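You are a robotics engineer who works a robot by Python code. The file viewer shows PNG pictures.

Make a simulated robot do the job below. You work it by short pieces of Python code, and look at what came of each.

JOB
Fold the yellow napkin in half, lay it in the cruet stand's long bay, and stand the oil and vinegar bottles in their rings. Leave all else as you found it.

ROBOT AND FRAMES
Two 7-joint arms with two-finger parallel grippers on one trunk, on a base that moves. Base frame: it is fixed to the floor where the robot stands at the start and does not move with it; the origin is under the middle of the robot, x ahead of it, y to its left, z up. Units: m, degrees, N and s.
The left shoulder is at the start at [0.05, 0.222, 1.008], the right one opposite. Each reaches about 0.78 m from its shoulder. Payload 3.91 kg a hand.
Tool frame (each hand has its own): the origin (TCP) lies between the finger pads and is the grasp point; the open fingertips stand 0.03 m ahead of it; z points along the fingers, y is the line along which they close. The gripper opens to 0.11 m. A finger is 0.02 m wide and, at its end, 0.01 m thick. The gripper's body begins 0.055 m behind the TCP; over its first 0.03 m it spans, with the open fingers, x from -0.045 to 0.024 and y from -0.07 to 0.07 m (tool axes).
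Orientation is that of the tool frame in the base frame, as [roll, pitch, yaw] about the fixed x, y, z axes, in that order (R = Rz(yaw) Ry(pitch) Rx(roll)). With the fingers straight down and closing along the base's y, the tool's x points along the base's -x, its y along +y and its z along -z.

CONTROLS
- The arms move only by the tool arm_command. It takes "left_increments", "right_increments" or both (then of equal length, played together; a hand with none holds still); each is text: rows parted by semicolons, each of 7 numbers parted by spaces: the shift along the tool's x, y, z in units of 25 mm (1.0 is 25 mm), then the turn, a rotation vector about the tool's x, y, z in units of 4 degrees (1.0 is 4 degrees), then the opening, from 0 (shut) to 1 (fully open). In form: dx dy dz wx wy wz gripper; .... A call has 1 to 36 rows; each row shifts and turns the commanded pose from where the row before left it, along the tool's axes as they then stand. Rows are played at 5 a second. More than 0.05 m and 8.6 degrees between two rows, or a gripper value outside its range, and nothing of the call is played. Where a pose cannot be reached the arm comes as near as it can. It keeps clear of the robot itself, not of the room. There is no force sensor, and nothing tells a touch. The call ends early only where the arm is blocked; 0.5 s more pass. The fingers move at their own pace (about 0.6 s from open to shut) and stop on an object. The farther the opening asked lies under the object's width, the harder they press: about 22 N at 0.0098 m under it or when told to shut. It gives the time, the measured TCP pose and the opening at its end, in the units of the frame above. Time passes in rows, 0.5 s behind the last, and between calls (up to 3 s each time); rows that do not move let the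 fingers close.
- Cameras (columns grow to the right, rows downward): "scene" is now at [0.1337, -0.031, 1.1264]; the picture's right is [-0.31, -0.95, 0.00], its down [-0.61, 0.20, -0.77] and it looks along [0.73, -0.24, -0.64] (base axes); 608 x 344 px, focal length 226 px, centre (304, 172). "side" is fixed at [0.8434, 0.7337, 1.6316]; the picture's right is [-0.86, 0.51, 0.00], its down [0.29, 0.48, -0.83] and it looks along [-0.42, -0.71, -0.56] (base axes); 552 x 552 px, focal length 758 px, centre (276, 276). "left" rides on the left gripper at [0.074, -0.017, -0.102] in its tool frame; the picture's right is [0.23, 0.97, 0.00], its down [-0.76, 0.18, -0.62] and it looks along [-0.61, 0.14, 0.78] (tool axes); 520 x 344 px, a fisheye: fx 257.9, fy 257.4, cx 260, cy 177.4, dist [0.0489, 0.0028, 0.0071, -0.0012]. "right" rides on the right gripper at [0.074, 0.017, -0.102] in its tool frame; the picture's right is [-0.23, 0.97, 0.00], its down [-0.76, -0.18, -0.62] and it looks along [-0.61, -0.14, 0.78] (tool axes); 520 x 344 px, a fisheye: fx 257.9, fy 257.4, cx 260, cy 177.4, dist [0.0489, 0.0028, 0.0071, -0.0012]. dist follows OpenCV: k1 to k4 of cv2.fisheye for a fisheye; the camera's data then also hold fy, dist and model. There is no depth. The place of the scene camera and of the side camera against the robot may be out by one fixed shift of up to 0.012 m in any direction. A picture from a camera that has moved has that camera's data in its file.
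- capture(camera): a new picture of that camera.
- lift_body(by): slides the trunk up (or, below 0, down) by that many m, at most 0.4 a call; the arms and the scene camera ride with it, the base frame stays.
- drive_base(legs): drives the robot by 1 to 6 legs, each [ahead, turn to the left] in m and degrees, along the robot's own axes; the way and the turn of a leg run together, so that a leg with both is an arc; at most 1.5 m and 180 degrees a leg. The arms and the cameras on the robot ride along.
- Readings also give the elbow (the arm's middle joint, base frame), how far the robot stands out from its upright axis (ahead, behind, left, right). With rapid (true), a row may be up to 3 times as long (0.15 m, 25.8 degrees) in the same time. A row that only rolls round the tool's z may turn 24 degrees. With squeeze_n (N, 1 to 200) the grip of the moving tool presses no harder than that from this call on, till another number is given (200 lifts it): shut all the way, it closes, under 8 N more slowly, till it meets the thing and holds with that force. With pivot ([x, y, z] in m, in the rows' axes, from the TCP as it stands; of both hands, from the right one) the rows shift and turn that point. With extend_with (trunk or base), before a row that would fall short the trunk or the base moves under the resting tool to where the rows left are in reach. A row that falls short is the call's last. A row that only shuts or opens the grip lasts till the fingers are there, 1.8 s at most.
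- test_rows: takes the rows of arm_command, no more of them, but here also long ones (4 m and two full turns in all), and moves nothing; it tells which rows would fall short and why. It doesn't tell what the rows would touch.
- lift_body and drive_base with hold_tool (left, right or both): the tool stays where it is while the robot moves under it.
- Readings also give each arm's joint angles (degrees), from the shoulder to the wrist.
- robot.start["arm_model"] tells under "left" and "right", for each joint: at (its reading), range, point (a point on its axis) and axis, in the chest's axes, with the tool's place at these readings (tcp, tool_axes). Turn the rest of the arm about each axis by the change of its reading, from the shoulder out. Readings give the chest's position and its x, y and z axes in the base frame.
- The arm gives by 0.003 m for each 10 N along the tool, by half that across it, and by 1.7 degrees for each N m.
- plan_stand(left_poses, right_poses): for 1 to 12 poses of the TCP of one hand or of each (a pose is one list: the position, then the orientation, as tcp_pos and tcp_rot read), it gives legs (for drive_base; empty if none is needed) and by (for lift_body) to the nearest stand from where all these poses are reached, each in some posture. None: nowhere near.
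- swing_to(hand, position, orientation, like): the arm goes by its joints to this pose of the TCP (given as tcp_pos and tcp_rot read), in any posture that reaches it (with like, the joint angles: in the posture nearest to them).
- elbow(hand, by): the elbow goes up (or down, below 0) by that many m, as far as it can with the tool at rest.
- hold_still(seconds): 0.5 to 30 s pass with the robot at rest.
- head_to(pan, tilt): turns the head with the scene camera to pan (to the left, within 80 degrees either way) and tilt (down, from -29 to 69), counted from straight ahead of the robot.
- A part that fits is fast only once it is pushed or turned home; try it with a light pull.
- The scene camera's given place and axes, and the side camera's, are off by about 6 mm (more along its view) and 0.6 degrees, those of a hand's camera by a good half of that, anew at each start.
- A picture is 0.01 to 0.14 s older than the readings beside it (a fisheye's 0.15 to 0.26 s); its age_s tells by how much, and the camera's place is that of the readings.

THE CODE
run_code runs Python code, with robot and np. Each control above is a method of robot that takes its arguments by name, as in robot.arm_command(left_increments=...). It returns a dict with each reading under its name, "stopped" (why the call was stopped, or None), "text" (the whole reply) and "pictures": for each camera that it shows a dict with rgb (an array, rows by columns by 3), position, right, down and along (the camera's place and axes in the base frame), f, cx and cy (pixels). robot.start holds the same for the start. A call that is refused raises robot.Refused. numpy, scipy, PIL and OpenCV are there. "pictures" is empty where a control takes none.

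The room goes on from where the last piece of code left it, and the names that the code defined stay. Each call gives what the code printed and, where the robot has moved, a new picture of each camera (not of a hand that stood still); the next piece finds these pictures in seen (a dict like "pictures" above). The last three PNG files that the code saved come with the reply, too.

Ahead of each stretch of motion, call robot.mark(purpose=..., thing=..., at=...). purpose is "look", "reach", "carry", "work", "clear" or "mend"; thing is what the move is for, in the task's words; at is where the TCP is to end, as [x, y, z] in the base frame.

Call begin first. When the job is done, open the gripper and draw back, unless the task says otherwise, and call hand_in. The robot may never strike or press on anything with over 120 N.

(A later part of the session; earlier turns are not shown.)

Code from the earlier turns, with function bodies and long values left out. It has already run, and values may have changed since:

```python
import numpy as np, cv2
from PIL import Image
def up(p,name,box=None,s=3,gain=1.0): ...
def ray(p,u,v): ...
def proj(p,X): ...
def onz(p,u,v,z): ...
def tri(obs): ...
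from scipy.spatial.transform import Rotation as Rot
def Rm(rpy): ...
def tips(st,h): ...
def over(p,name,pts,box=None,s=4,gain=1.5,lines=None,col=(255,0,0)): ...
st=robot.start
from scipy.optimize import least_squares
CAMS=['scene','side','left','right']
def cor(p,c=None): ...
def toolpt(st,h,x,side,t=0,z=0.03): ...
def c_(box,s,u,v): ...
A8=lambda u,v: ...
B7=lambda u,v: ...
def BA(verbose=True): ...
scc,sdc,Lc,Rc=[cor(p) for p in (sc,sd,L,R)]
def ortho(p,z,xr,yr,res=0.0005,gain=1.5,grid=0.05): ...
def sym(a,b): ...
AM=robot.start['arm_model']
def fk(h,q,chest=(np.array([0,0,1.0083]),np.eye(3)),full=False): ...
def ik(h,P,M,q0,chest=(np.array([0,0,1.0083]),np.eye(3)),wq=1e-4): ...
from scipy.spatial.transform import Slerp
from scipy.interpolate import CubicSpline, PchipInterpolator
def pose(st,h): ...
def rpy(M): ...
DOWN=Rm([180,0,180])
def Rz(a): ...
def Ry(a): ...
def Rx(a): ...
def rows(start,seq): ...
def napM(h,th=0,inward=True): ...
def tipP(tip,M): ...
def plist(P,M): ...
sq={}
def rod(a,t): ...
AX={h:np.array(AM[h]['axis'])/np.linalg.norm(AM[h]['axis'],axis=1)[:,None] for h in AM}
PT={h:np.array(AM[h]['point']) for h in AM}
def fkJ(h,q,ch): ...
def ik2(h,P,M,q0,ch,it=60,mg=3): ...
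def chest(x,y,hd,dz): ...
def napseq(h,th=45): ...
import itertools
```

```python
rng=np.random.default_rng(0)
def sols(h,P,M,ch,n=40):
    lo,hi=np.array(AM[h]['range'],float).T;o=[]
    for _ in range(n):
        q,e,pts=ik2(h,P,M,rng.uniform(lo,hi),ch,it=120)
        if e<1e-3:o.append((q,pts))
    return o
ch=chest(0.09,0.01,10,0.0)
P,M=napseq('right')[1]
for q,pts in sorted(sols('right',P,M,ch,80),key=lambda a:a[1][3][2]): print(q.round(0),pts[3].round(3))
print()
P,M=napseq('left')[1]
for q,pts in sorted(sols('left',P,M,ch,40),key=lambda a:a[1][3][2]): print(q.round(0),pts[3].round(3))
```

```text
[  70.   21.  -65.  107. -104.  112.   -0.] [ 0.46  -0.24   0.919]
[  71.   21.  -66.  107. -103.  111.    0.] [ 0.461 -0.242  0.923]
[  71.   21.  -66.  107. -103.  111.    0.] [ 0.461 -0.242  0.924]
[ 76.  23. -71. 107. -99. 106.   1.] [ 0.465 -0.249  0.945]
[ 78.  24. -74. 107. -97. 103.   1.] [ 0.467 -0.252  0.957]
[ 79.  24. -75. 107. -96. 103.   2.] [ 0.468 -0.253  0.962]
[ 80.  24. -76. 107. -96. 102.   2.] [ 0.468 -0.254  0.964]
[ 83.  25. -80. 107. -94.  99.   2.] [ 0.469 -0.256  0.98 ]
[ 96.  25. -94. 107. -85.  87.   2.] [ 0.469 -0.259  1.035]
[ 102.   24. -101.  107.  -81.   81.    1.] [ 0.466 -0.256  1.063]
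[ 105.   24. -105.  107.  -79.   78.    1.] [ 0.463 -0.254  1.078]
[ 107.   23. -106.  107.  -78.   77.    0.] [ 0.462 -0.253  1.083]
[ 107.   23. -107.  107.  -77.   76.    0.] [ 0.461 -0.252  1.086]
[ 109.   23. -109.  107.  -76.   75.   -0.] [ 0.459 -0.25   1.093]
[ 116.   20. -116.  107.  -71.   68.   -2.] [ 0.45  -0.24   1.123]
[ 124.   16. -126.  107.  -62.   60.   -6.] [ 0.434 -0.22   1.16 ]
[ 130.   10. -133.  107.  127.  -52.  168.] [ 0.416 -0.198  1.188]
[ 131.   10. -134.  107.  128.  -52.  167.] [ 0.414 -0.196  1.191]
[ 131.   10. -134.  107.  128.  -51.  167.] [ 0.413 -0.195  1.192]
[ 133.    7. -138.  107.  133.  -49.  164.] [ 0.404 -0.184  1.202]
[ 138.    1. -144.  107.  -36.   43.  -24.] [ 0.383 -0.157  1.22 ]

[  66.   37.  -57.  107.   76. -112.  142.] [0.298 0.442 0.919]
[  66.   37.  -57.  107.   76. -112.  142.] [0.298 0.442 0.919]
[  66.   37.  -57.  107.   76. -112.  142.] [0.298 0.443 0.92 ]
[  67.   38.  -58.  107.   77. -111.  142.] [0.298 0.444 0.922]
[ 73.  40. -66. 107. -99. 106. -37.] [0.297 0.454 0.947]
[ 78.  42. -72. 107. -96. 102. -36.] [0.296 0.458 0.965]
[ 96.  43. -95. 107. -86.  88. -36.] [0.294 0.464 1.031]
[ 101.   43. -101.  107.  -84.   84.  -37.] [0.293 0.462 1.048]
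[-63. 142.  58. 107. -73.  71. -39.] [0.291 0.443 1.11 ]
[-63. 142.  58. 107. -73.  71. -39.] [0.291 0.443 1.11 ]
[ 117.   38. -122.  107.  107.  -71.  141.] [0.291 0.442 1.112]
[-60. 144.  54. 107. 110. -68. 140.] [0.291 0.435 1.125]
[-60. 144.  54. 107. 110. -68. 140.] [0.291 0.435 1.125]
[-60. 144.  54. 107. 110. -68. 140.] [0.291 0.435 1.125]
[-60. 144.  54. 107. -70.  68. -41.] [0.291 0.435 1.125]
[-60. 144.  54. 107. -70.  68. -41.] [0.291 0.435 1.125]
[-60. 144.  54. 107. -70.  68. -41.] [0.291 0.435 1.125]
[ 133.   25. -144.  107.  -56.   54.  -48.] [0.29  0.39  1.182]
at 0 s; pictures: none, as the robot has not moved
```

```python
over(sdc,'a.png',np.array([Rc['position'],Lc['position']]),box=(210,20,370,300),s=5,gain=2.2)
def botM(yaw,tilt): return Rz(yaw)@Ry(-(90-tilt))@DOWN
print(botM(0,25))
VIN=np.array([0.3703,-0.258]);OIL=np.array([0.431,-0.788]);RB=np.array([0.7295,-0.036]);RS=np.array([0.7295,-0.116])
qR0=[107,23,-107,107,-77,76,0];qL0=[107,41,-107,107,-80,80,-37]
def ext(pts): return np.linalg.norm(pts[5]-pts[1])
for (d,hd),dz in itertools.product([(0.07,6),(0.09,0),(0.09,8),(0.11,6)],(0.06,0.12)):
    a=np.radians(hd);x,y=(0.0038+d*np.sinc(a/np.pi),d*a/2);ch=chest(x,y,hd,dz);s=''
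    for h,q in (('left',qL0),('right',qR0)):
        E=[]
        for P,M in napseq(h)[1:]:
            q,e,pts=ik2(h,P,M,q,ch);E.append((int(e*1000),round(ext(pts),2)))
        s+=f' {h}{E}'
    print((d,hd,dz),s.replace('np.float64',''))
    for h,seq in (('left',[(VIN,.88,-60),(RS,.91,-20),(RS,.885,-20)]),('right',[(OIL,.88,-60),(RB,.91,5),(RB,.885,5)]),('right',[(VIN,.88,60),(RS,.885,10)])):
        q=[70,20,-50,80,-60,30,-90] if h=='left' else [70,20,-50,80,-60,30,-90];E=[]
        for xy,z,yaw in seq:
            q,e,pts=ik2(h,np.r_[xy,z],botM(yaw,25),q,ch,it=150);E.append((int(e*1000),round(ext(pts),2),q.round(0).astype(int).tolist()))
        print('    ',h,str(E).replace('np.float64',''))
```

```text
[[-0.4226 -0.      0.9063]
 [ 0.      1.      0.    ]
 [-0.9063  0.     -0.4226]]
(0.07, 6, 0.06)  left[(0, (0.38)), (0, (0.39)), (0, (0.45)), (0, (0.52)), (0, (0.45))] right[(0, (0.41)), (0, (0.42)), (0, (0.47)), (0, (0.54)), (0, (0.47))]
     left [(15, (0.4), [92, -20, -109, 101, -161, 51, -87]), (0, (0.55), [91, -16, -113, 46, -142, 33, -99]), (0, (0.56), [87, -17, -114, 44, -146, 32, -97])]
     right [(0, (0.48), [88, 107, -110, 77, -161, 32, -89]), (0, (0.45), [98, 24, -116, 88, -156, 56, -79]), (0, (0.45), [95, 24, -117, 87, -159, 56, -77])]
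     right [(144, (0.29), [-63, 72, 18, 128, -161, -21, -153]), (7, (0.43), [86, 42, -103, 93, -161, 46, -95])]
(0.07, 6, 0.12)  left[(0, (0.39)), (0, (0.38)), (0, (0.45)), (0, (0.53)), (0, (0.46))] right[(0, (0.42)), (0, (0.41)), (0, (0.47)), (0, (0.54)), (0, (0.49))]
     left [(37, (0.43), [82, -20, -111, 95, -161, 48, -95]), (0, (0.57), [80, -19, -110, 39, -153, 30, -97]), (0, (0.57), [75, -20, -106, 34, -159, 28, -99])]
     right [(11, (0.5), [151, 124, -137, 70, -161, 34, -132]), (537, (0.23), [167, 144, -144, 141, -161, 58, -159]), (544, (0.23), [167, 144, -144, 141, -161, 61, -159])]
     right [(97, (0.35), [-63, 81, 9, 116, -161, -35, -154]), (27, (0.45), [74, 40, -93, 87, -161, 43, -103])]
(0.09, 0, 0.06)  left[(0, (0.34)), (0, (0.35)), (0, (0.41)), (0, (0.48)), (0, (0.41))] right[(0, (0.42)), (0, (0.43)), (0, (0.48)), (0, (0.55)), (0, (0.48))]
     left [(16, (0.38), [101, -20, -113, 108, -161, 57, -73]), (0, (0.51), [99, -6, -122, 66, -147, 40, -80]), (0, (0.52), [96, -7, -122, 64, -151, 40, -78])]
     right [(0, (0.48), [109, 104, -124, 80, -161, 36, -97]), (0, (0.45), [102, 14, -121, 86, -153, 54, -74]), (0, (0.46), [98, 13, -122, 85, -156, 54, -71])]
     right [(0, (0.26), [-6, 123, -50, 136, -134, -39, -166]), (7, (0.44), [91, 33, -110, 92, -161, 45, -88])]
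(0.09, 0, 0.12)  left[(0, (0.35)), (0, (0.34)), (0, (0.4)), (0, (0.48)), (0, (0.42))] right[(0, (0.43)), (0, (0.42)), (0, (0.47)), (0, (0.55)), (0, (0.49))]
     left [(40, (0.4), [90, -20, -116, 102, -161, 56, -81]), (0, (0.53), [91, -8, -124, 60, -156, 39, -75]), (0, (0.53), [87, -9, -124, 57, -159, 38, -73])]
     right [(19, (0.49), [121, 100, -144, 73, -161, 31, -92]), (0, (0.47), [95, 12, -124, 82, -161, 53, -67]), (0, (0.48), [96, 7, -134, 79, -161, 51, -57])]
     right [(73, (0.32), [-63, 87, 10, 121, -161, -29, -153]), (26, (0.46), [89, 28, -115, 85, -161, 42, -85])]
(0.09, 8, 0.06)  left[(0, (0.37)), (0, (0.38)), (0, (0.44)), (0, (0.51)), (0, (0.44))] right[(0, (0.39)), (0, (0.4)), (0, (0.45)), (0, (0.51)), (0, (0.45))]
     left [(18, (0.4), [83, -20, -104, 102, -161, 54, -98]), (0, (0.55), [85, -16, -101, 51, -151, 39, -105]), (0, (0.55), [82, -16, -102, 49, -154, 38, -103])]
     right [(0, (0.48), [93, 114, -112, 79, -161, 31, -93]), (0, (0.42), [108, 24, -129, 96, -154, 57, -66]), (0, (0.43), [104, 23, -130, 94, -158, 57, -64])]
     right [(167, (0.23), [-63, 61, 20, 141, -151, 4, -169]), (12, (0.41), [85, 48, -101, 100, -161, 50, -96])]
(0.09, 8, 0.12)  left[(0, (0.38)), (0, (0.37)), (0, (0.43)), (0, (0.52)), (0, (0.45))] right[(0, (0.4)), (0, (0.39)), (0, (0.44)), (0, (0.51)), (0, (0.46))]
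     left [(39, (0.42), [77, -20, -109, 96, -161, 49, -102]), (0, (0.56), [79, -18, -106, 44, -158, 35, -98]), (0, (0.56), [76, -20, -107, 40, -161, 32, -96])]
     right [(6, (0.5), [155, 133, -125, 73, -161, 35, -148]), (0, (0.44), [103, 19, -136, 92, -161, 56, -56]), (2, (0.45), [103, 13, -144, 89, -161, 54, -47])]
     right [(121, (0.36), [-63, 80, 4, 112, -161, -43, -158]), (33, (0.43), [62, 46, -78, 94, -161, 46, -112])]
(0.11, 6, 0.06)  left[(0, (0.34)), (0, (0.35)), (0, (0.41)), (0, (0.48)), (0, (0.41))] right[(0, (0.38)), (0, (0.39)), (0, (0.44)), (0, (0.5)), (0, (0.44))]
     left [(21, (0.39), [84, -20, -105, 105, -161, 58, -95]), (0, (0.52), [87, -10, -102, 62, -154, 46, -99]), (0, (0.53), [84, -10, -103, 60, -157, 44, -96])]
     right [(0, (0.47), [97, 115, -114, 82, -161, 32, -97]), (0, (0.41), [107, 23, -128, 99, -155, 59, -66]), (0, (0.42), [104, 22, -129, 97, -158, 59, -64])]
     right [(210, (0.23), [0, 35, 48, 141, -72, 112, -169]), (14, (0.4), [89, 46, -106, 103, -161, 51, -92])]
(0.11, 6, 0.12)  left[(0, (0.36)), (0, (0.34)), (0, (0.41)), (0, (0.49)), (0, (0.43))] right[(0, (0.39)), (0, (0.38)), (0, (0.43)), (0, (0.5)), (0, (0.45))]
     left [(50, (0.4), [84, -20, -113, 101, -161, 50, -91]), (0, (0.53), [84, -13, -112, 57, -159, 41, -87]), (0, (0.54), [82, -15, -116, 53, -161, 38, -82])]
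     right [(4, (0.49), [158, 136, -124, 75, -161, 37, -154]), (0, (0.43), [103, 17, -136, 95, -161, 58, -54]), (1, (0.44), [104, 11, -144, 92, -161, 56, -45])]
     right [(121, (0.36), [-63, 81, 2, 113, -161, -43, -159]), (36, (0.42), [78, 44, -98, 97, -161, 48, -98])]
at 0 s; pictures: a.png
```

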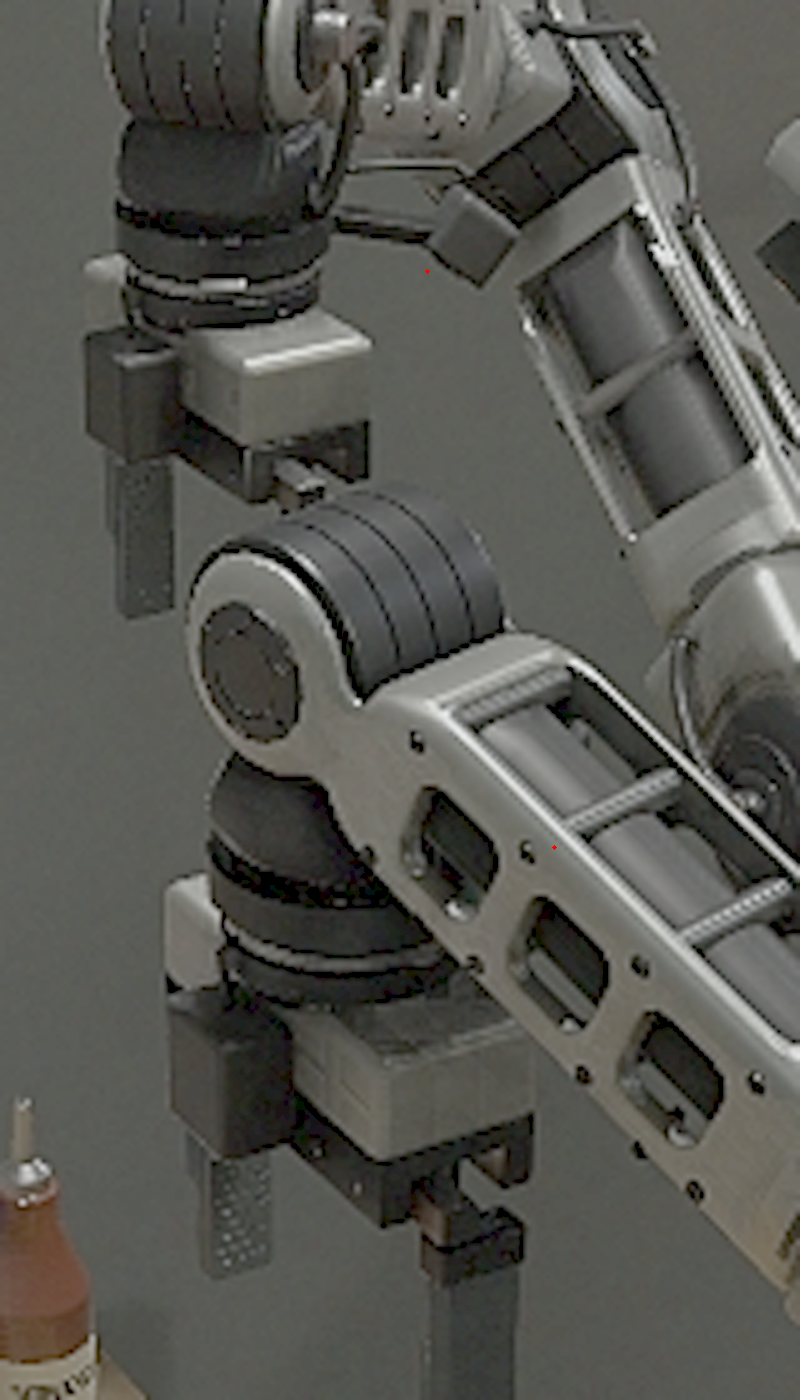

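```python
ch=chest(0.094,0.004,5,0.08)
q0=np.array(st['right_joint angles'])
for inw,seed in ((True,qR0),(False,[107,23,-107,107,103,-76,0])):
    M=napM('right',0,inw);P=np.array([0.48,0.0,1.08])
    q1,e,pts=ik2('right',P,M,seed,ch);print(q1.round(0),e)
    for t in np.linspace(0,1,11):
        p,m,J,pts=fkJ('right',q0+(q1-q0)*t,ch);print('  ',round(t,1),'tcp',p.round(2),'dir',m[:,2].round(1),'wr',pts[5].round(2),'el',pts[3].round(2))
```

```text
[122.  21. -94.  96. -60.  94. -10.] 7.272541972808855e-05
   0.0 tcp [ 0.38 -0.28  1.18] dir [ 0.  0. -1.] wr [ 0.38 -0.28  1.37] el [ 0.18 -0.45  1.27]
   0.1 tcp [ 0.39 -0.31  1.17] dir [ 0.   0.2 -1. ] wr [ 0.38 -0.35  1.35] el [ 0.16 -0.48  1.22]
   0.2 tcp [ 0.4  -0.33  1.15] dir [ 0.1  0.4 -0.9] wr [ 0.39 -0.41  1.32] el [ 0.17 -0.5   1.16]
   0.3 tcp [ 0.43 -0.33  1.12] dir [ 0.1  0.5 -0.8] wr [ 0.42 -0.43  1.28] el [ 0.19 -0.51  1.11]
   0.4 tcp [ 0.45 -0.3   1.1 ] dir [-0.   0.6 -0.8] wr [ 0.45 -0.42  1.25] el [ 0.23 -0.5   1.08]
   0.5 tcp [ 0.47 -0.25  1.09] dir [-0.1  0.7 -0.7] wr [ 0.49 -0.38  1.23] el [ 0.28 -0.48  1.06]
   0.6 tcp [ 0.49 -0.19  1.09] dir [-0.2  0.7 -0.7] wr [ 0.52 -0.31  1.23] el [ 0.33 -0.46  1.07]
   0.7 tcp [ 0.49 -0.13  1.09] dir [-0.2  0.6 -0.8] wr [ 0.54 -0.23  1.24] el [ 0.38 -0.42  1.09]
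   0.8 tcp [ 0.49 -0.07  1.09] dir [-0.2  0.4 -0.9] wr [ 0.53 -0.15  1.26] el [ 0.41 -0.38  1.13]
   0.9 tcp [ 0.48 -0.03  1.09] dir [-0.2  0.2 -1. ] wr [ 0.51 -0.07  1.27] el [ 0.42 -0.33  1.18]
   1.0 tcp [ 0.48 -0.    1.08] dir [ 0.  0. -1.] wr [ 0.48 -0.    1.27] el [ 0.41 -0.28  1.24]
[122.  21. -94.  96. 120. -94. -10.] 7.256810795936485e-05
   0.0 tcp [ 0.38 -0.28  1.18] dir [ 0.  0. -1.] wr [ 0.38 -0.28  1.37] el [ 0.18 -0.45  1.27]
   0.1 tcp [ 0.4  -0.24  1.2 ] dir [ 0.1  0.6 -0.8] wr [ 0.38 -0.35  1.35] el [ 0.16 -0.48  1.22]
   0.2 tcp [ 0.42 -0.23  1.27] dir [ 0.2  1.  -0.3] wr [ 0.39 -0.41  1.32] el [ 0.17 -0.5   1.16]
   0.3 tcp [ 0.46 -0.25  1.34] dir [0.2 0.9 0.3] wr [ 0.42 -0.43  1.28] el [ 0.19 -0.51  1.11]
   0.4 tcp [ 0.53 -0.29  1.37] dir [0.4 0.7 0.6] wr [ 0.45 -0.42  1.25] el [ 0.23 -0.5   1.08]
   0.5 tcp [ 0.6  -0.29  1.35] dir [0.6 0.5 0.6] wr [ 0.49 -0.38  1.23] el [ 0.28 -0.48  1.06]
   0.6 tcp [ 0.67 -0.22  1.31] dir [0.8 0.5 0.4] wr [ 0.52 -0.31  1.23] el [ 0.33 -0.46  1.07]
   0.7 tcp [ 0.68 -0.11  1.25] dir [0.7 0.7 0. ] wr [ 0.54 -0.23  1.24] el [ 0.38 -0.42  1.09]
   0.8 tcp [ 0.63 -0.01  1.17] dir [ 0.5  0.7 -0.5] wr [ 0.53 -0.15  1.26] el [ 0.41 -0.38  1.13]
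   0.9 tcp [0.55 0.02 1.11] dir [ 0.2  0.5 -0.8] wr [ 0.51 -0.07  1.27] el [ 0.42 -0.33  1.18]
   1.0 tcp [ 0.48 -0.    1.08] dir [ 0.  0. -1.] wr [ 0.48 -0.    1.27] el [ 0.41 -0.28  1.24]
at 0 s; pictures: none, as the robot has not moved
```

```python
def scan(h,P,M,ch,flip,n=60):
    o=[(q,pts) for q,pts in sols(h,P,M,ch,n) if q[1]<88 and ((q[5]<0)==flip)]
    if not o: return 'none'
    o.sort(key=lambda a:a[1][3][2])
    return ' | '.join(f"{q.round(0).astype(int).tolist()} el{pts[3].round(2).tolist()}" for q,pts in (o[0],o[-1]))
for dz in (0.08,0.0):
  ch=chest(0.094,0.004,5,dz);print('dz',dz)
  for tilt in (25,35):
    print(' tilt',tilt)
    for nm,h,xy,z,yaw,fl in (('vinL','left',VIN,.87,-70,False),('rsL','left',RS,.885,-20,False),('oilR','right',OIL,.88,-60,True),('rbR','right',RB,.895,5,True),('vinR','right',VIN,.87,75,True)):
        print('  ',nm,scan(h,np.r_[xy,z],botM(yaw,tilt),ch,fl,40))
```

```text
dz 0.08
 tilt 25
   vinL none
   rsL [78, -11, -98, 53, -161, 40, -102] el[0.41, 0.18, 1.03] | [78, -11, -98, 53, -161, 40, -101] el[0.41, 0.18, 1.03]
   oilR [11, 35, 67, 78, 9, -49, -6] el[0.23, -0.39, 0.86] | [164, 68, 126, 78, -6, -29, 165] el[0.22, -0.49, 1.18]
   rbR [31, -4, -20, 90, -16, -60, 24] el[0.33, -0.17, 0.84] | [87, 26, -108, 90, 16, -60, 98] el[0.45, -0.3, 1.07]
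   vinR [-17, 14, 48, 126, 99, -112, -63] el[0.1, -0.31, 0.81] | [160, 56, 134, 126, -142, -51, -168] el[0.25, -0.46, 1.23]
 tilt 35
   vinL [36, -15, -77, 100, -161, 65, -162] el[0.3, 0.15, 0.86] | [94, -20, -113, 100, -155, 40, -93] el[0.41, 0.13, 1.1]
   rsL [68, -15, -70, 47, -159, 49, -134] el[0.4, 0.16, 0.99] | [96, -20, -130, 47, -117, 30, -101] el[0.41, 0.14, 1.11]
   oilR [14, 39, 65, 75, 7, -62, -6] el[0.24, -0.41, 0.88] | [148, 60, 128, 75, -18, -15, -169] el[0.27, -0.47, 1.2]
   rbR [34, -16, -7, 88, -19, -69, 8] el[0.33, -0.11, 0.86] | [91, 25, -107, 88, 33, -58, 89] el[0.45, -0.3, 1.09]
   vinR [-17, 18, 46, 131, 94, -112, -59] el[0.1, -0.33, 0.82] | [105, 2, 125, 131, -96, -105, 161] el[0.45, -0.22, 1.15]
dz 0.0
 tilt 25
   vinL [42, -15, -75, 107, -161, 64, -156] el[0.32, 0.15, 0.8] | [99, -15, -106, 107, -161, 42, -87] el[0.41, 0.16, 1.05]
   rsL [76, -10, -77, 59, -160, 50, -122] el[0.41, 0.19, 0.94] | [77, -10, -78, 59, -160, 50, -121] el[0.41, 0.19, 0.95]
   oilR [17, 41, 66, 83, 7, -62, -7] el[0.25, -0.41, 0.81] | [151, 50, 119, 83, -19, -25, -160] el[0.28, -0.44, 1.16]
   rbR [37, -14, -11, 94, -18, -70, 10] el[0.35, -0.12, 0.79] | [122, 11, -142, 94, 36, -46, 123] el[0.42, -0.24, 1.15]
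   vinR [-10, 23, 52, 132, 111, -112, -44] el[0.14, -0.35, 0.74] | [161, 34, 129, 132, -133, -68, -169] el[0.27, -0.38, 1.23]
 tilt 35
   vinL [61, -16, -80, 104, -147, 68, -143] el[0.38, 0.15, 0.87] | [114, -20, -108, 104, -142, 34, -88] el[0.39, 0.13, 1.12]
   rsL [88, -12, -90, 52, -134, 50, -125] el[0.42, 0.17, 1.0] | [109, -20, -132, 52, -99, 29, -109] el[0.4, 0.14, 1.09]
   oilR [-17, 59, 60, 78, 28, -65, 22] el[0.15, -0.48, 0.87] | [165, 53, 120, 78, -1, -7, 169] el[0.24, -0.46, 1.16]
   rbR [45, -9, -15, 90, -11, -82, 15] el[0.38, -0.14, 0.81] | [106, 24, -113, 90, 47, -57, 87] el[0.44, -0.29, 1.08]
   vinR [-11, 30, 50, 136, 108, -111, -41] el[0.14, -0.38, 0.76] | [160, 24, 130, 136, -130, -64, -168] el[0.28, -0.34, 1.25]
at 0 s; pictures: none, as the robot has not moved
```

```python
def show(r):
    print({k:r[k] for k in r if k not in('text','pictures','arm_model')})
robot.mark(purpose='reach',thing='yellow napkin',at=[0.48,0.243,0.83])
r=robot.lift_body(by=0.10);show(r)
r=robot.drive_base(legs=[[0.09,5]]);show(r);st=r
```

```text
{'stopped': None, 'time': 1.8, 'left_tcp_pos': [0.4042, 0.0072, 1.1539], 'left_tcp_rot': [-180.0, 0.0, -179.9], 'left_opening': 0.1101, 'left_joint angles': [111.8, 10.4, -73.1, 79.4, -71.1, 113.3, -103.8], 'left_elbow': [0.3226, 0.255, 1.2251], 'right_tcp_pos': [0.2621, -0.3051, 1.2016], 'right_tcp_rot': [179.9, 0.0, 180.0], 'right_opening': 0.1101, 'right_joint angles': [7.7, 124.5, 32.8, 111.2, -40.3, 108.3, -142.0], 'right_elbow': [0.0439, -0.4598, 1.2866], 'trunk travel left (down, up)': [-0.35, 0.132], 'robot x, y, heading': [0.0038, 0.0006, 0.1], 'stands out': [0.449, 0.293, 0.324, 0.536], 'chest position': [-0.0002, 0.0008, 1.1081], 'chest axes': [[1.0, 0.0, -0.0001], [0.0, 1.0, 0.0], [0.0001, 0.0, 1.0]], 'head pan, tilt':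 [-18.3, 40.0]}
{'stopped': "stopped in leg 1: the robot was blocked (the scanner: something stands in the base's way); the commanded pose is now the measured one", 'time': 5.1, 'left_tcp_pos': [0.4453, 0.0251, 1.1539], 'left_tcp_rot': [180.0, 0.0, -177.7], 'left_opening': 0.1101, 'left_joint angles': [111.9, 10.4, -73.0, 79.4, -71.0, 113.4, -103.8], 'left_elbow': [0.3553, 0.2705, 1.2253], 'right_tcp_pos': [0.3185, -0.2934, 1.2015], 'right_tcp_rot': [179.9, 0.0, -177.5], 'right_opening': 0.1101, 'right_joint angles': [7.7, 124.5, 32.9, 111.1, -40.2, 108.4, -142.1], 'right_elbow': [0.1065, -0.4614, 1.2857], 'trunk travel left (down, up)': [-0.35, 0.132], 'robot x, y, heading': [0.0397, 0.0013, 2.4], 'stands out': [0.448, 0.293, 0.324, 0.536], 'chest position': [0.0426, 0.0002, 1.1085], 'chest axes': [[0.9991, 0.0423, 0.0], [-0.0423, 0.9991, 0.0], [0.0, 0.0, 1.0]], 'head pan, tilt': [-18.3, 40.0], 'stopped in leg 1': "the robot was blocked (the scanner: something stands in the base's way); the commanded pose is now the measured one"}
at 5 s; pictures: scene, right, left, side
```

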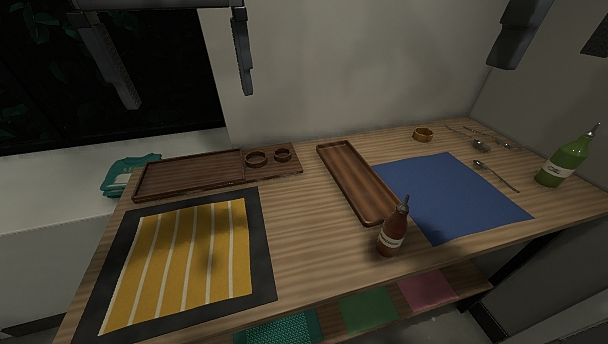

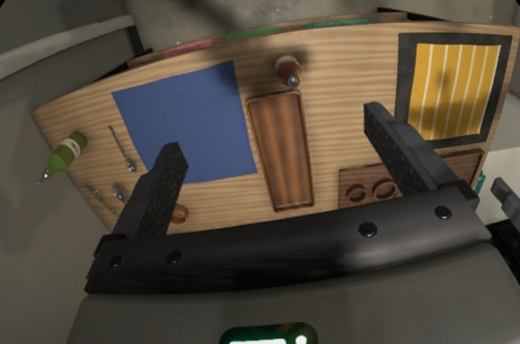

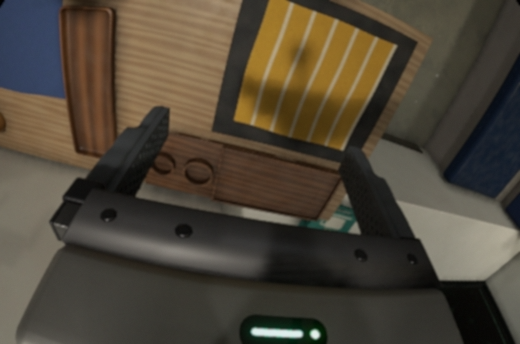

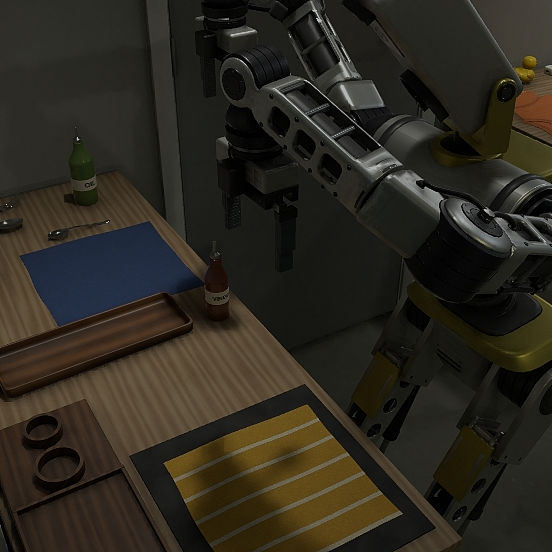

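```python
def grab():
    for k in seen: seen[k]['cam']=k
    return dict(seen)
P1=grab()
def chs(st): return np.array(st['chest position']),np.array(st['chest axes']).T
ch=chs(st);print(ch)
for th in (45,55,60):
  for h,q,inw,y in (('left',qL0,True,0.249),('right',[107,23,-107,107,103,-76,0],False,0.035)):
    M=napM(h,th,inw);q,e,pts=ik2(h,tipP([0.78,y,0.915],M),M,q,ch,it=200);print(th,h,q.round(0),round(e,4),round(ext(pts),3),pts[3].round(2))
ims=[ortho(cor(P1[k]),0.803,(0.32,0.64),(-0.04,0.31),res=0.0005,grid=0.04) for k in CAMS]
Image.fromarray(np.vstack([np.hstack(ims[:2]),np.hstack(ims[2:])])).save('a.png')
ims=[ortho(cor(P1[k]),0.830,(0.63,0.83),(-0.19,0.05),res=0.0003,grid=0.02,gain=1.8) for k in CAMS]
Image.fromarray(np.vstack([np.hstack(ims[:2]),np.hstack(ims[2:])])).save('b.png')
```

```text
(array([0.0426, 0.0002, 1.1085]), array([[ 0.9991, -0.0423,  0.    ],
       [ 0.0423,  0.9991,  0.    ],
       [ 0.    ,  0.    ,  1.    ]]))
45 left [  93.   25. -105.   52. -105.   41.  -53.] 0.0 0.543 [0.36 0.34 1.12]
45 right [  90.  -13. -112.   22.   76.  -49.  -38.] 0.0001 0.582 [ 0.38 -0.12  1.1 ]
55 left [  91.   30. -108.   62. -127.   33.  -31.] 0.0 0.522 [0.35 0.37 1.11]
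55 right [  93.   -7. -119.   41.   59.  -45.  -13.] 0.0 0.563 [ 0.39 -0.15  1.11]
60 left [  89.   32. -107.   66. -141.   32.  -20.] 0.0 0.514 [0.34 0.37 1.1 ]
60 right [  93.   -6. -122.   45.   49.  -45.   -2.] 0.0 0.556 [ 0.39 -0.16  1.11]
at 5 s; pictures: a.png, b.png
```

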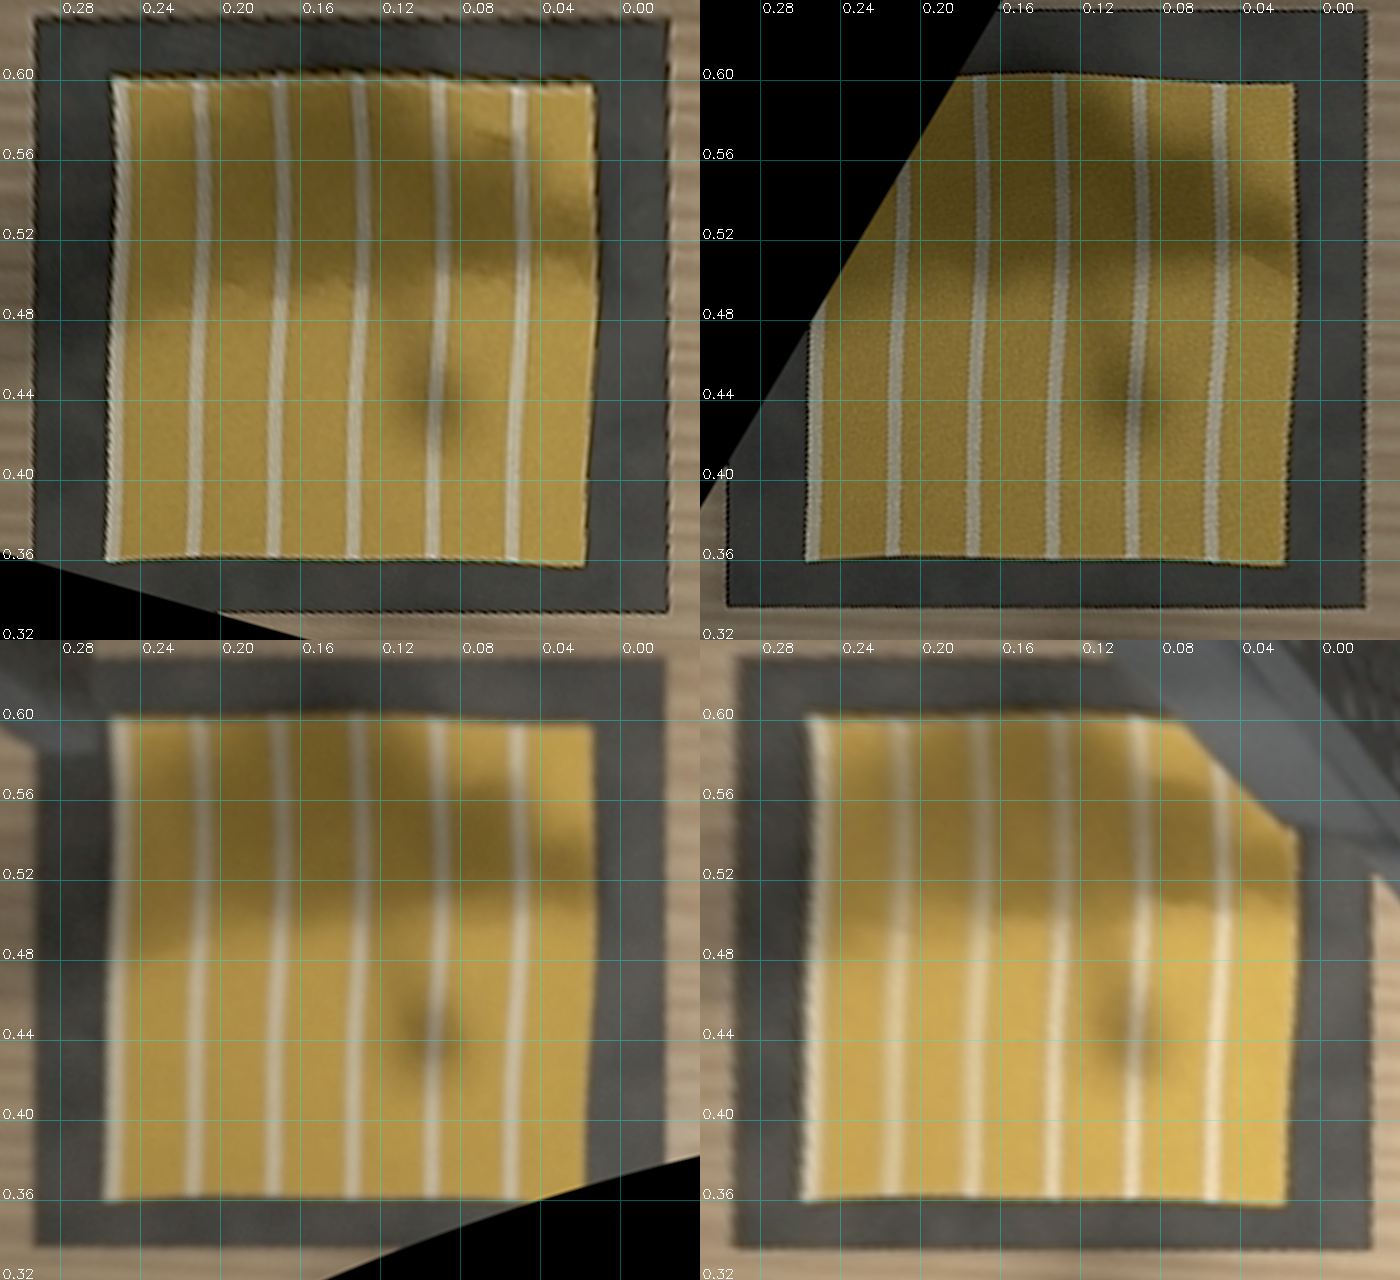

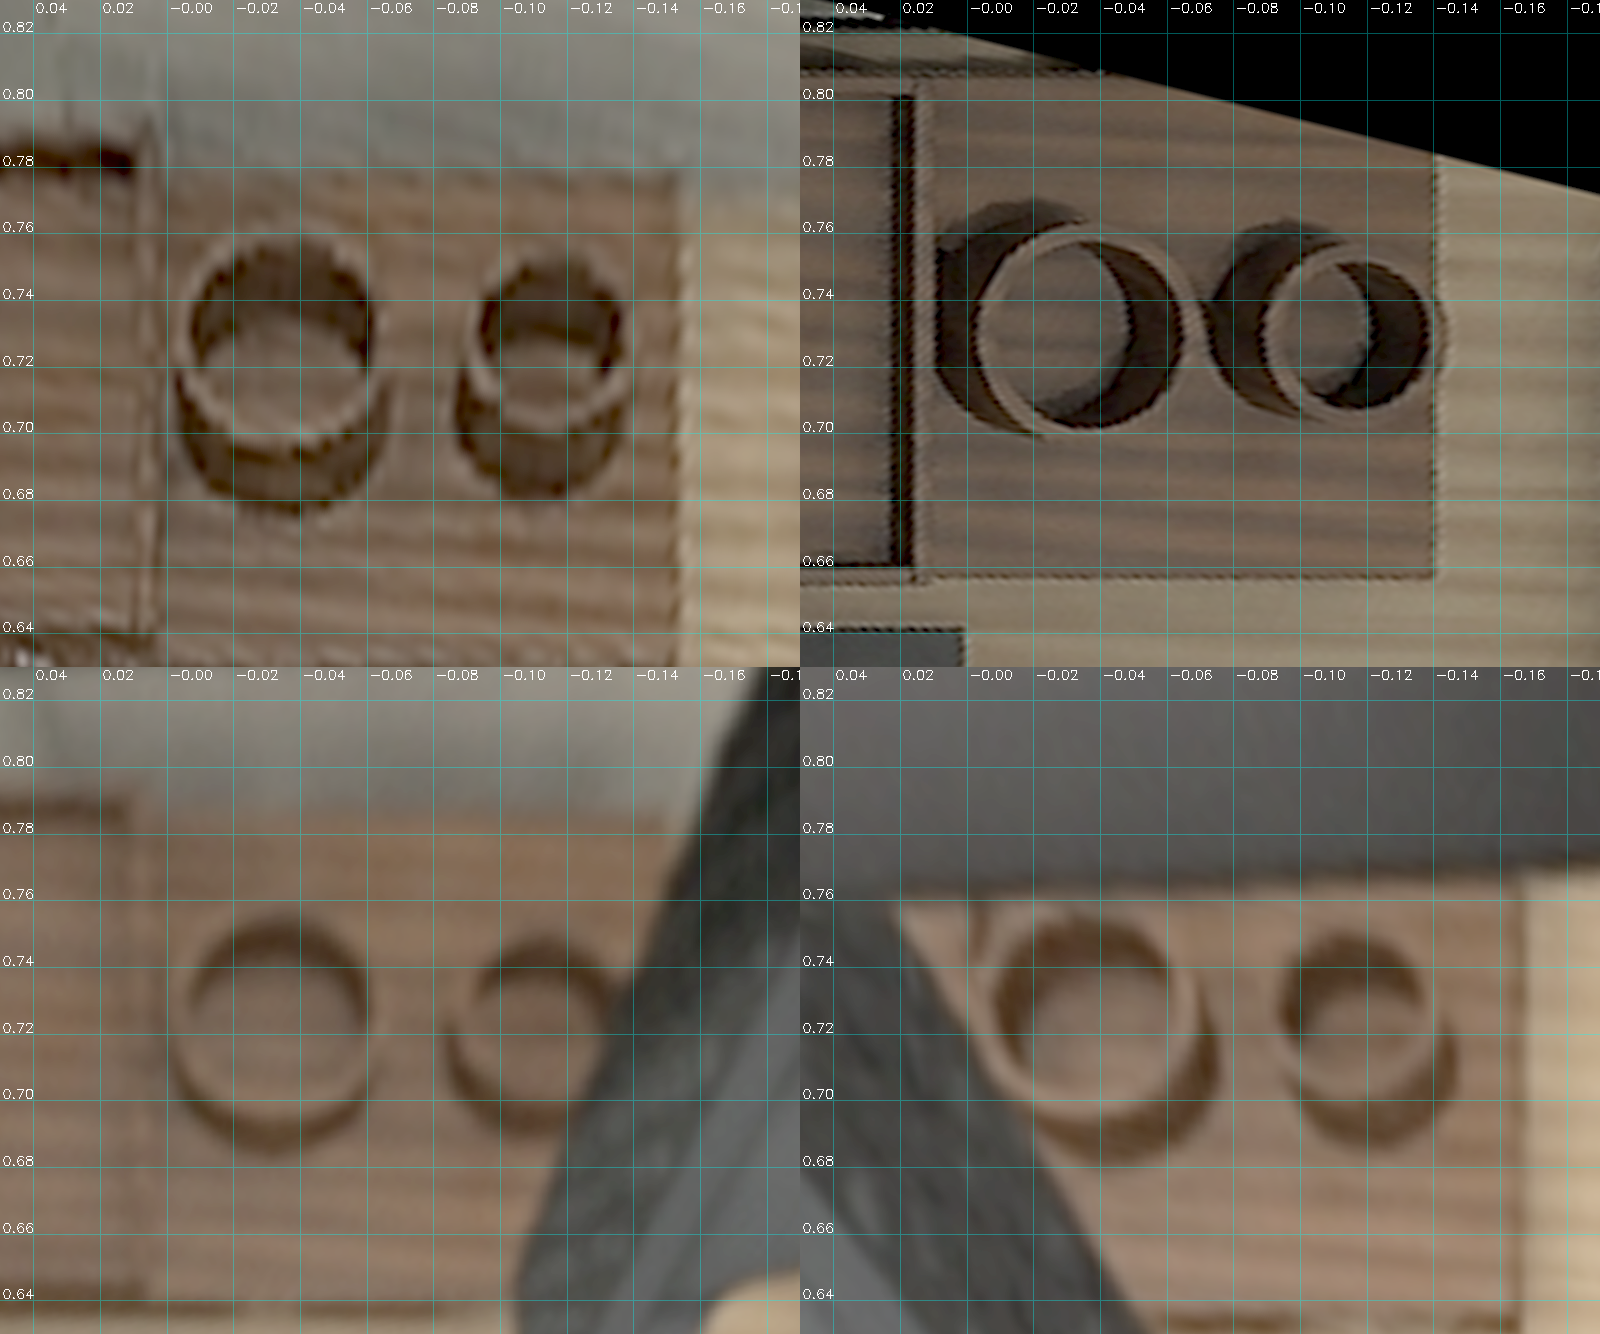

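```python
CMD={}
def sync(st,hs=('left','right')):
    for h in hs: CMD[h]=(*pose(st,h),min(1,st[h+'_opening']/0.11))
sync(st)
def ease(n,a=0.3):
    t=np.linspace(0,1,2001);v=np.minimum(1,np.minimum(t,1-t)/a);v=np.sin(v*np.pi/2)**1.5+0.02
    s=np.r_[0,np.cumsum((v[1:]+v[:-1])/2)];return np.interp(np.arange(1,n+1)/n,t,s/s[-1])
from scipy.spatial.transform import RotationSpline
def path(h,wps,n=None,v=0.035,w=7,start=None,a=0.3):
    W=[start or CMD[h]]+list(wps)
    Pp=np.array([x[0] for x in W]);Rs=Rot.from_matrix([x[1] for x in W]);G=np.array([x[2] for x in W])
    d=np.maximum(np.maximum(np.linalg.norm(np.diff(Pp,axis=0),axis=1)/v,np.degrees((Rs[1:]*Rs[:-1].inv()).magnitude())/w),1e-3)
    t=np.r_[0,np.cumsum(d)]
    if n is None: n=max(2,int(np.ceil(t[-1]*1.4)))
    s=ease(n,a)*t[-1];s[-1]=t[-1]
    if len(W)>2:
        f=PchipInterpolator(t,Pp);rv=PchipInterpolator(t,(Rs*Rs[0].inv()).as_rotvec());RR=(Rot.from_rotvec(rv(s))*Rs[0]).as_matrix();PP=f(s)
    else:
        PP=Pp[0]+np.outer(s/t[-1],Pp[1]-Pp[0]);RR=Slerp(t,Rs)(np.clip(s,0,t[-1])).as_matrix()
    return [(PP[i],RR[i],float(np.interp(s[i],t,G))) for i in range(n)]
def kw(S): return {h+'_increments':rows(CMD[h],q) for h,q in S.items()}
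def test(**S): print(robot.test_rows(**kw(S))['text'])
def rep(r,hs=('left','right')):
    print('t',r['time'],'stopped',r['stopped'],'chest',r['chest position'])
    for h in hs:
        p,M=pose(r,h);print(' ',h,p,r[h+'_tcp_rot'],'open',r[h+'_opening'],'err mm',((p-CMD[h][0])*1000).round(1),'deg',np.degrees(Rot.from_matrix(M@CMD[h][1].T).as_rotvec()).round(1),'q',r[h+'_joint angles'],'el',r[h+'_elbow'])
def go(opts={},**S):
    global st
    r=robot.arm_command(**kw(S),**opts);st=r
    for h,q in S.items(): CMD[h]=q[-1]
    rep(r,S.keys())
    if r['stopped']: print(r['text']);sync(r,S.keys())
    return r
G0=0.046/0.11
ML=napM('left',0,True);MR=napM('right',0,False)
PL=np.array([0.4805,0.241]);PR=np.array([0.4785,0.026])
sL=path('left',[(tipP([*PL,0.90],ML),ML,G0)])
print(len(sL));test(left=sL)
robot.mark(purpose='reach',thing='yellow napkin',at=[*PL,0.83])
r=go(left=sL)
if not r['stopped']:
    Pt=np.array([0.47,-0.03,1.06])
    q1,e,pts=ik2('right',Pt,MR,[107,23,-107,107,103,-76,0],chs(st));print(q1,e,pts[3])
    robot.mark(purpose='reach',thing='yellow napkin',at=[*PR,0.83])
    try:
        r=robot.swing_to(hand='right',position=Pt.tolist(),orientation=rpy(MR).tolist(),like=q1.tolist());st=r;CMD['right']=(Pt,MR,1.0);rep(r)
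    except robot.Refused as e: print('refused',e)
```

```text
18
every row is in reach
t 8.9 stopped None chest [0.0426, 0.0002, 1.1084]
  left [0.4814 0.2411 0.9315] [179.9, -0.1, -90.1] open 0.0462 err mm [0.9 0.1 1.5] deg [-0.1  0.1 -0.1] q [103.8, 48.9, -105.8, 102.3, -82.2, 82.9, -40.9] el [0.2771, 0.4436, 1.1507]
[116.7668  20.9906 -97.9928  91.4331 114.9185 -91.4355 -18.5979] 1.0613540503616265e-05 [ 0.3611 -0.2969  1.2343]
refused it found no way there; nothing moved
at 9 s; pictures: scene, left, side
```

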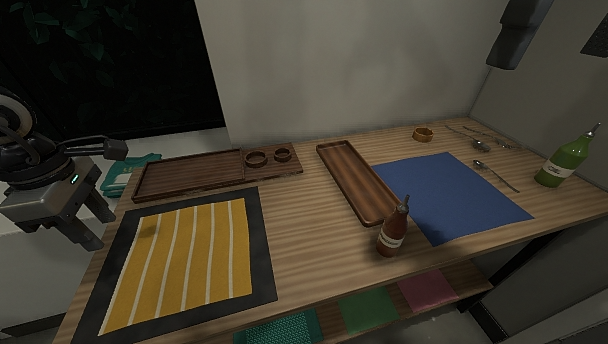

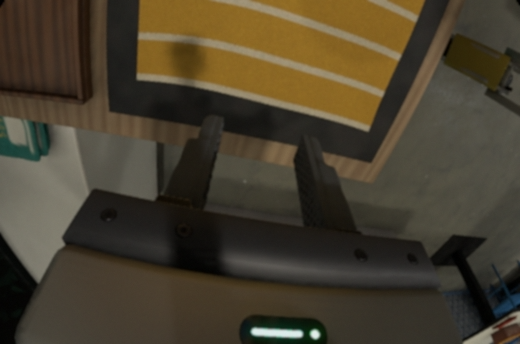

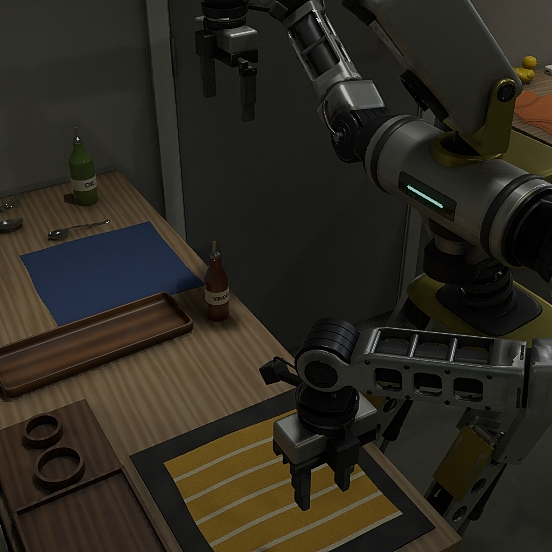

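```python
P2=grab()
pl,Ml=pose(st,'left')
def tl(x,y,z): return pl+Ml@np.array([x,y,z])
lines=[np.array([tl(x,-0.017,-0.16),tl(x,-0.017,-0.08)]) for x in (0.074,0.09,0.10,0.11)]
im1=over(cor(P2['scene']),None,None,box=(60,120,150,200),s=9,gain=2,lines=lines)
im2=over(cor(P2['side']),None,None,box=(240,330,330,410),s=9,gain=2,lines=lines)
Image.fromarray(np.hstack([im1,im2])).save('a.png')
for dz in (0.1,0.0):
  ch=chest(0.0426,0.0,2.4,dz);print('dz',dz)
  for tilt in (25,32):
    print(' tilt',tilt)
    for nm,h,xy,z,yaw,fl in (('vinL','left',VIN,.87,-60,False),('rsL','left',RS,.885,-22,False),('oilR-60','right',OIL,.88,-60,False),('oilR-35','right',OIL,.88,-35,False),('rbR5','right',RB,.895,5,False),('rbR15','right',RB,.895,15,False),('rsR15','right',RS,.885,15,False)):
        print('  ',nm,scan(h,np.r_[xy,z],botM(yaw,tilt),ch,fl,30))
```

```text
dz 0.1
 tilt 25
   vinL none
   rsL [72, -17, -86, 29, -159, 25, -121] el[0.35, 0.13, 1.02] | [83, -20, -128, 29, -138, 19, -94] el[0.36, 0.12, 1.06]
   oilR-60 none
   oilR-35 [-6, 53, 45, 60, -119, 35, 156] el[0.11, -0.47, 0.94] | [79, 41, 116, 60, 160, 60, 80] el[0.32, -0.42, 1.06]
   rbR5 [39, -12, -14, 69, 161, 47, -161] el[0.3, -0.15, 0.9] | [86, 14, -112, 69, -161, 47, -82] el[0.4, -0.26, 1.08]
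   rbR15 none
   rsR15 none
 tilt 32
   vinL none
   rsL none
   oilR-60 [53, 27, 82, 67, 161, 47, 144] el[0.31, -0.36, 0.96] | [115, 48, 141, 67, 161, 18, 37] el[0.29, -0.44, 1.17]
   oilR-35 [34, 39, 73, 59, -161, 62, 130] el[0.24, -0.42, 0.93] | [105, 52, 131, 59, 126, 45, 69] el[0.28, -0.46, 1.14]
   rbR5 [42, -17, -5, 67, 160, 54, -169] el[0.3, -0.12, 0.91] | [103, 3, -142, 67, -137, 34, -69] el[0.4, -0.21, 1.16]
   rbR15 [73, 20, -83, 69, -153, 44, -121] el[0.38, -0.29, 1.03] | [93, 16, -120, 69, -145, 32, -92] el[0.4, -0.27, 1.12]
   rsR15 [46, 16, -33, 74, -160, 51, -163] el[0.32, -0.28, 0.92] | [86, 30, -108, 74, -149, 31, -105] el[0.37, -0.34, 1.08]
dz 0.0
 tilt 25
   vinL [71, -9, -89, 104, -161, 58, -118] el[0.36, 0.17, 0.91] | [110, -17, -113, 104, -161, 44, -69] el[0.35, 0.13, 1.1]
   rsL [73, -14, -61, 42, -161, 41, -141] el[0.36, 0.15, 0.94] | [80, -12, -78, 42, -150, 38, -130] el[0.37, 0.16, 0.96]
   oilR-60 [111, 31, 115, 76, 149, 29, 76] el[0.34, -0.38, 1.09] | [157, 58, 140, 76, -161, 22, -37] el[0.18, -0.48, 1.14]
   oilR-35 [30, 45, 64, 68, -152, 66, 142] el[0.22, -0.44, 0.84] | [137, 52, 124, 68, 116, 39, 59] el[0.24, -0.46, 1.13]
   rbR5 [77, 18, -76, 76, -161, 60, -114] el[0.39, -0.28, 0.95] | [77, 18, -76, 76, -161, 60, -114] el[0.39, -0.28, 0.95]
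   rbR15 [72, 21, -67, 77, -156, 52, -130] el[0.38, -0.3, 0.93] | [72, 21, -67, 77, -156, 52, -130] el[0.38, -0.3, 0.93]
   rsR15 [69, 32, -65, 82, -150, 47, -135] el[0.35, -0.35, 0.92] | [116, 21, -144, 82, -161, 24, -60] el[0.37, -0.3, 1.12]
 tilt 32
   vinL [99, -13, -103, 101, -145, 48, -97] el[0.37, 0.15, 1.05] | [99, -13, -103, 101, -145, 48, -97] el[0.37, 0.15, 1.05]
   rsL [80, -16, -69, 35, -144, 43, -145] el[0.37, 0.14, 0.97] | [101, -20, -134, 35, -87, 24, -129] el[0.36, 0.12, 1.05]
   oilR-60 [53, 32, 66, 72, 161, 62, 156] el[0.31, -0.39, 0.87] | [140, 46, 132, 72, 161, 9, 24] el[0.25, -0.44, 1.15]
   oilR-35 [79, 38, 88, 65, 156, 71, 107] el[0.33, -0.41, 0.97] | [158, 60, 130, 65, 76, 20, 75] el[0.18, -0.48, 1.13]
   rbR5 [70, 13, -59, 72, -160, 67, -131] el[0.38, -0.26, 0.92] | [116, 5, -139, 72, -120, 34, -84] el[0.38, -0.22, 1.12]
   rbR15 none
   rsR15 [53, 13, -26, 79, -159, 66, -167] el[0.35, -0.27, 0.85] | [118, 19, -144, 79, -134, 19, -84] el[0.36, -0.3, 1.13]
at 9 s; pictures: a.png
```

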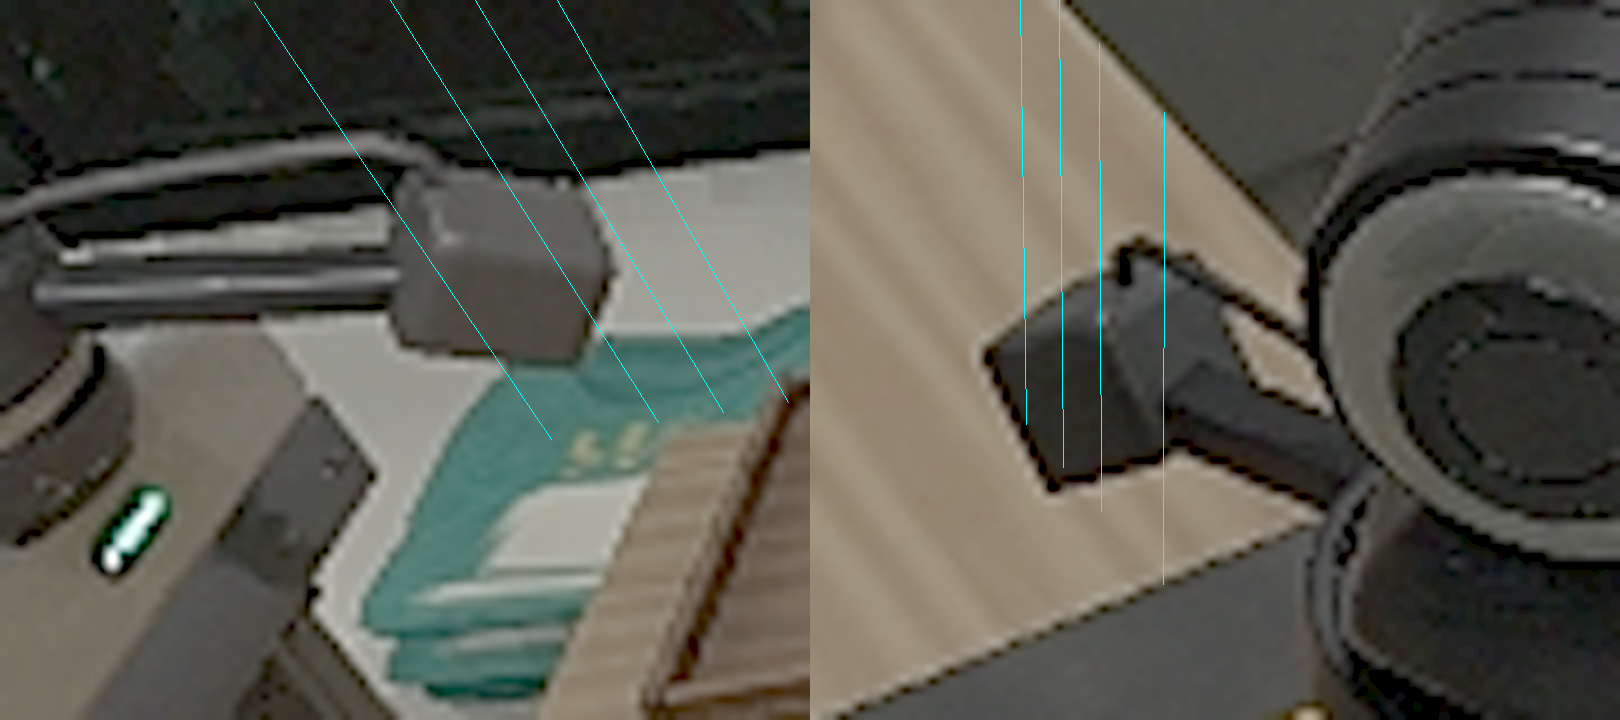

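```python
ch=chs(st);q0=np.array(st['right_joint angles']);p0=pose(st,'right')[0];C=[]
for x,y,z,th,lean in itertools.product((0.48,0.54,0.6),(-0.08,0.0),(1.06,1.13,1.2),(0,20,40),(0,20,40)):
    M=Rx(lean)@napM('right',th,False);P=np.array([x,y,z])
    q1,e,pts=ik2('right',P,M,[107,23,-107,107,103,-76,0],ch,it=100)
    if e>1e-3: continue
    dev=0;u=(P-p0)
    for t in np.linspace(0,1,15):
        p=fkJ('right',q0+(q1-q0)*t,ch)[0];s=np.clip((p-p0)@u/(u@u),0,1);dev=max(dev,np.linalg.norm(p-p0-s*u))
    C.append((np.linalg.norm(P-[0.4785,0.026,0.93])+0.003*np.hypot(th,lean),dev,x,y,z,th,lean,q1.round(0)))
best=1
for c in sorted(C,key=lambda c:c[0]):
    if c[1]<best: best=c[1];print(np.round(c[:7],3),c[7])
```

```text
[0.133 0.313 0.48  0.    1.06  0.    0.   ] [116.  15. -98.  85. 115. -92. -19.]
[ 0.168  0.289  0.48  -0.08   1.06   0.     0.   ] [117.  29. -99.  94. 114. -92. -24.]
[ 0.193  0.287  0.48   0.     1.06   0.    20.   ] [110.  27. -92.  94. 116. -77. -21.]
[ 0.193  0.271  0.48   0.     1.06  20.     0.   ] [ 121.   18. -100.  101.   99.  -82.   -6.]
[ 0.217  0.244  0.48   0.     1.06  20.    20.   ] [116.  30. -97. 110.  96. -67.  -2.]
[ 0.253  0.236  0.48   0.     1.06  40.     0.   ] [ 126.   17. -106.  114.   80.  -78.   11.]
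[ 0.253  0.229  0.48  -0.08   1.06  20.    20.   ] [117.  45. -98. 116.  98. -68. -12.]
[ 0.267  0.213  0.48   0.     1.06  20.    40.   ] [109.  41. -94. 117.  91. -50.   0.]
[ 0.267  0.21   0.48   0.     1.06  40.    20.   ] [ 122.   28. -104.  122.   71.  -66.   22.]
[ 0.28   0.208  0.54   0.     1.06  40.    20.   ] [ 118.   27. -104.  110.   71.  -62.   11.]
[ 0.302  0.207  0.48  -0.08   1.06  20.    40.   ] [109.  57. -94. 120. 100. -51. -15.]
[ 0.302  0.192  0.48  -0.08   1.06  40.    20.   ] [ 122.   46. -104.  130.   71.  -65.   12.]
[ 0.302  0.175  0.48   0.     1.06  40.    40.   ] [ 115.   38. -102.  128.   56.  -54.   35.]
[ 0.337  0.161  0.48  -0.08   1.06  40.    40.   ] [ 114.   57. -102.  134.   63.  -50.   20.]
at 9 s; pictures: none, as the robot has not moved
```

```python
robot.mark(purpose='reach',thing='yellow napkin',at=[*PR,0.83])
for P,th,lean in (([0.48,-0.03,1.06],25,25),([0.48,-0.03,1.06],35,32),([0.48,-0.03,1.06],40,40),([0.48,-0.08,1.06],40,40)):
    M=Rx(lean)@napM('right',th,False);P=np.array(P)
    q1,e,pts=ik2('right',P,M,[107,23,-107,107,103,-76,0],ch,it=100)
    try:
        r=robot.swing_to(hand='right',position=P.tolist(),orientation=rpy(M).tolist(),like=q1.tolist());st=r;CMD['right']=(P,M,1.0);print(th,lean,q1.round(0));rep(r);break
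    except robot.Refused as e: print('refused',th,lean,e)
```

```text
25 25 [117.  39. -98. 118.  89. -62.   1.]
t 13.9 stopped None chest [0.0426, 0.0001, 1.1081]
  left [0.4813 0.2408 0.9318] [179.9, 0.0, -89.7] open 0.0462 err mm [ 0.8 -0.2  1.8] deg [-0.   0.1  0.3] q [103.8, 48.8, -105.7, 102.3, -82.2, 83.1, -40.4] el [0.2771, 0.4436, 1.1507]
  right [ 0.4812 -0.029   1.0602] [-155.1, 25.0, -90.1] open 0.1101 err mm [1.2 1.  0.2] deg [ 0.   0.1 -0.1] q [114.7, 39.2, -95.7, 117.5, 88.7, -63.5, 0.9] el [0.3313, -0.3836, 1.2091]
at 14 s; pictures: scene, right, side
```

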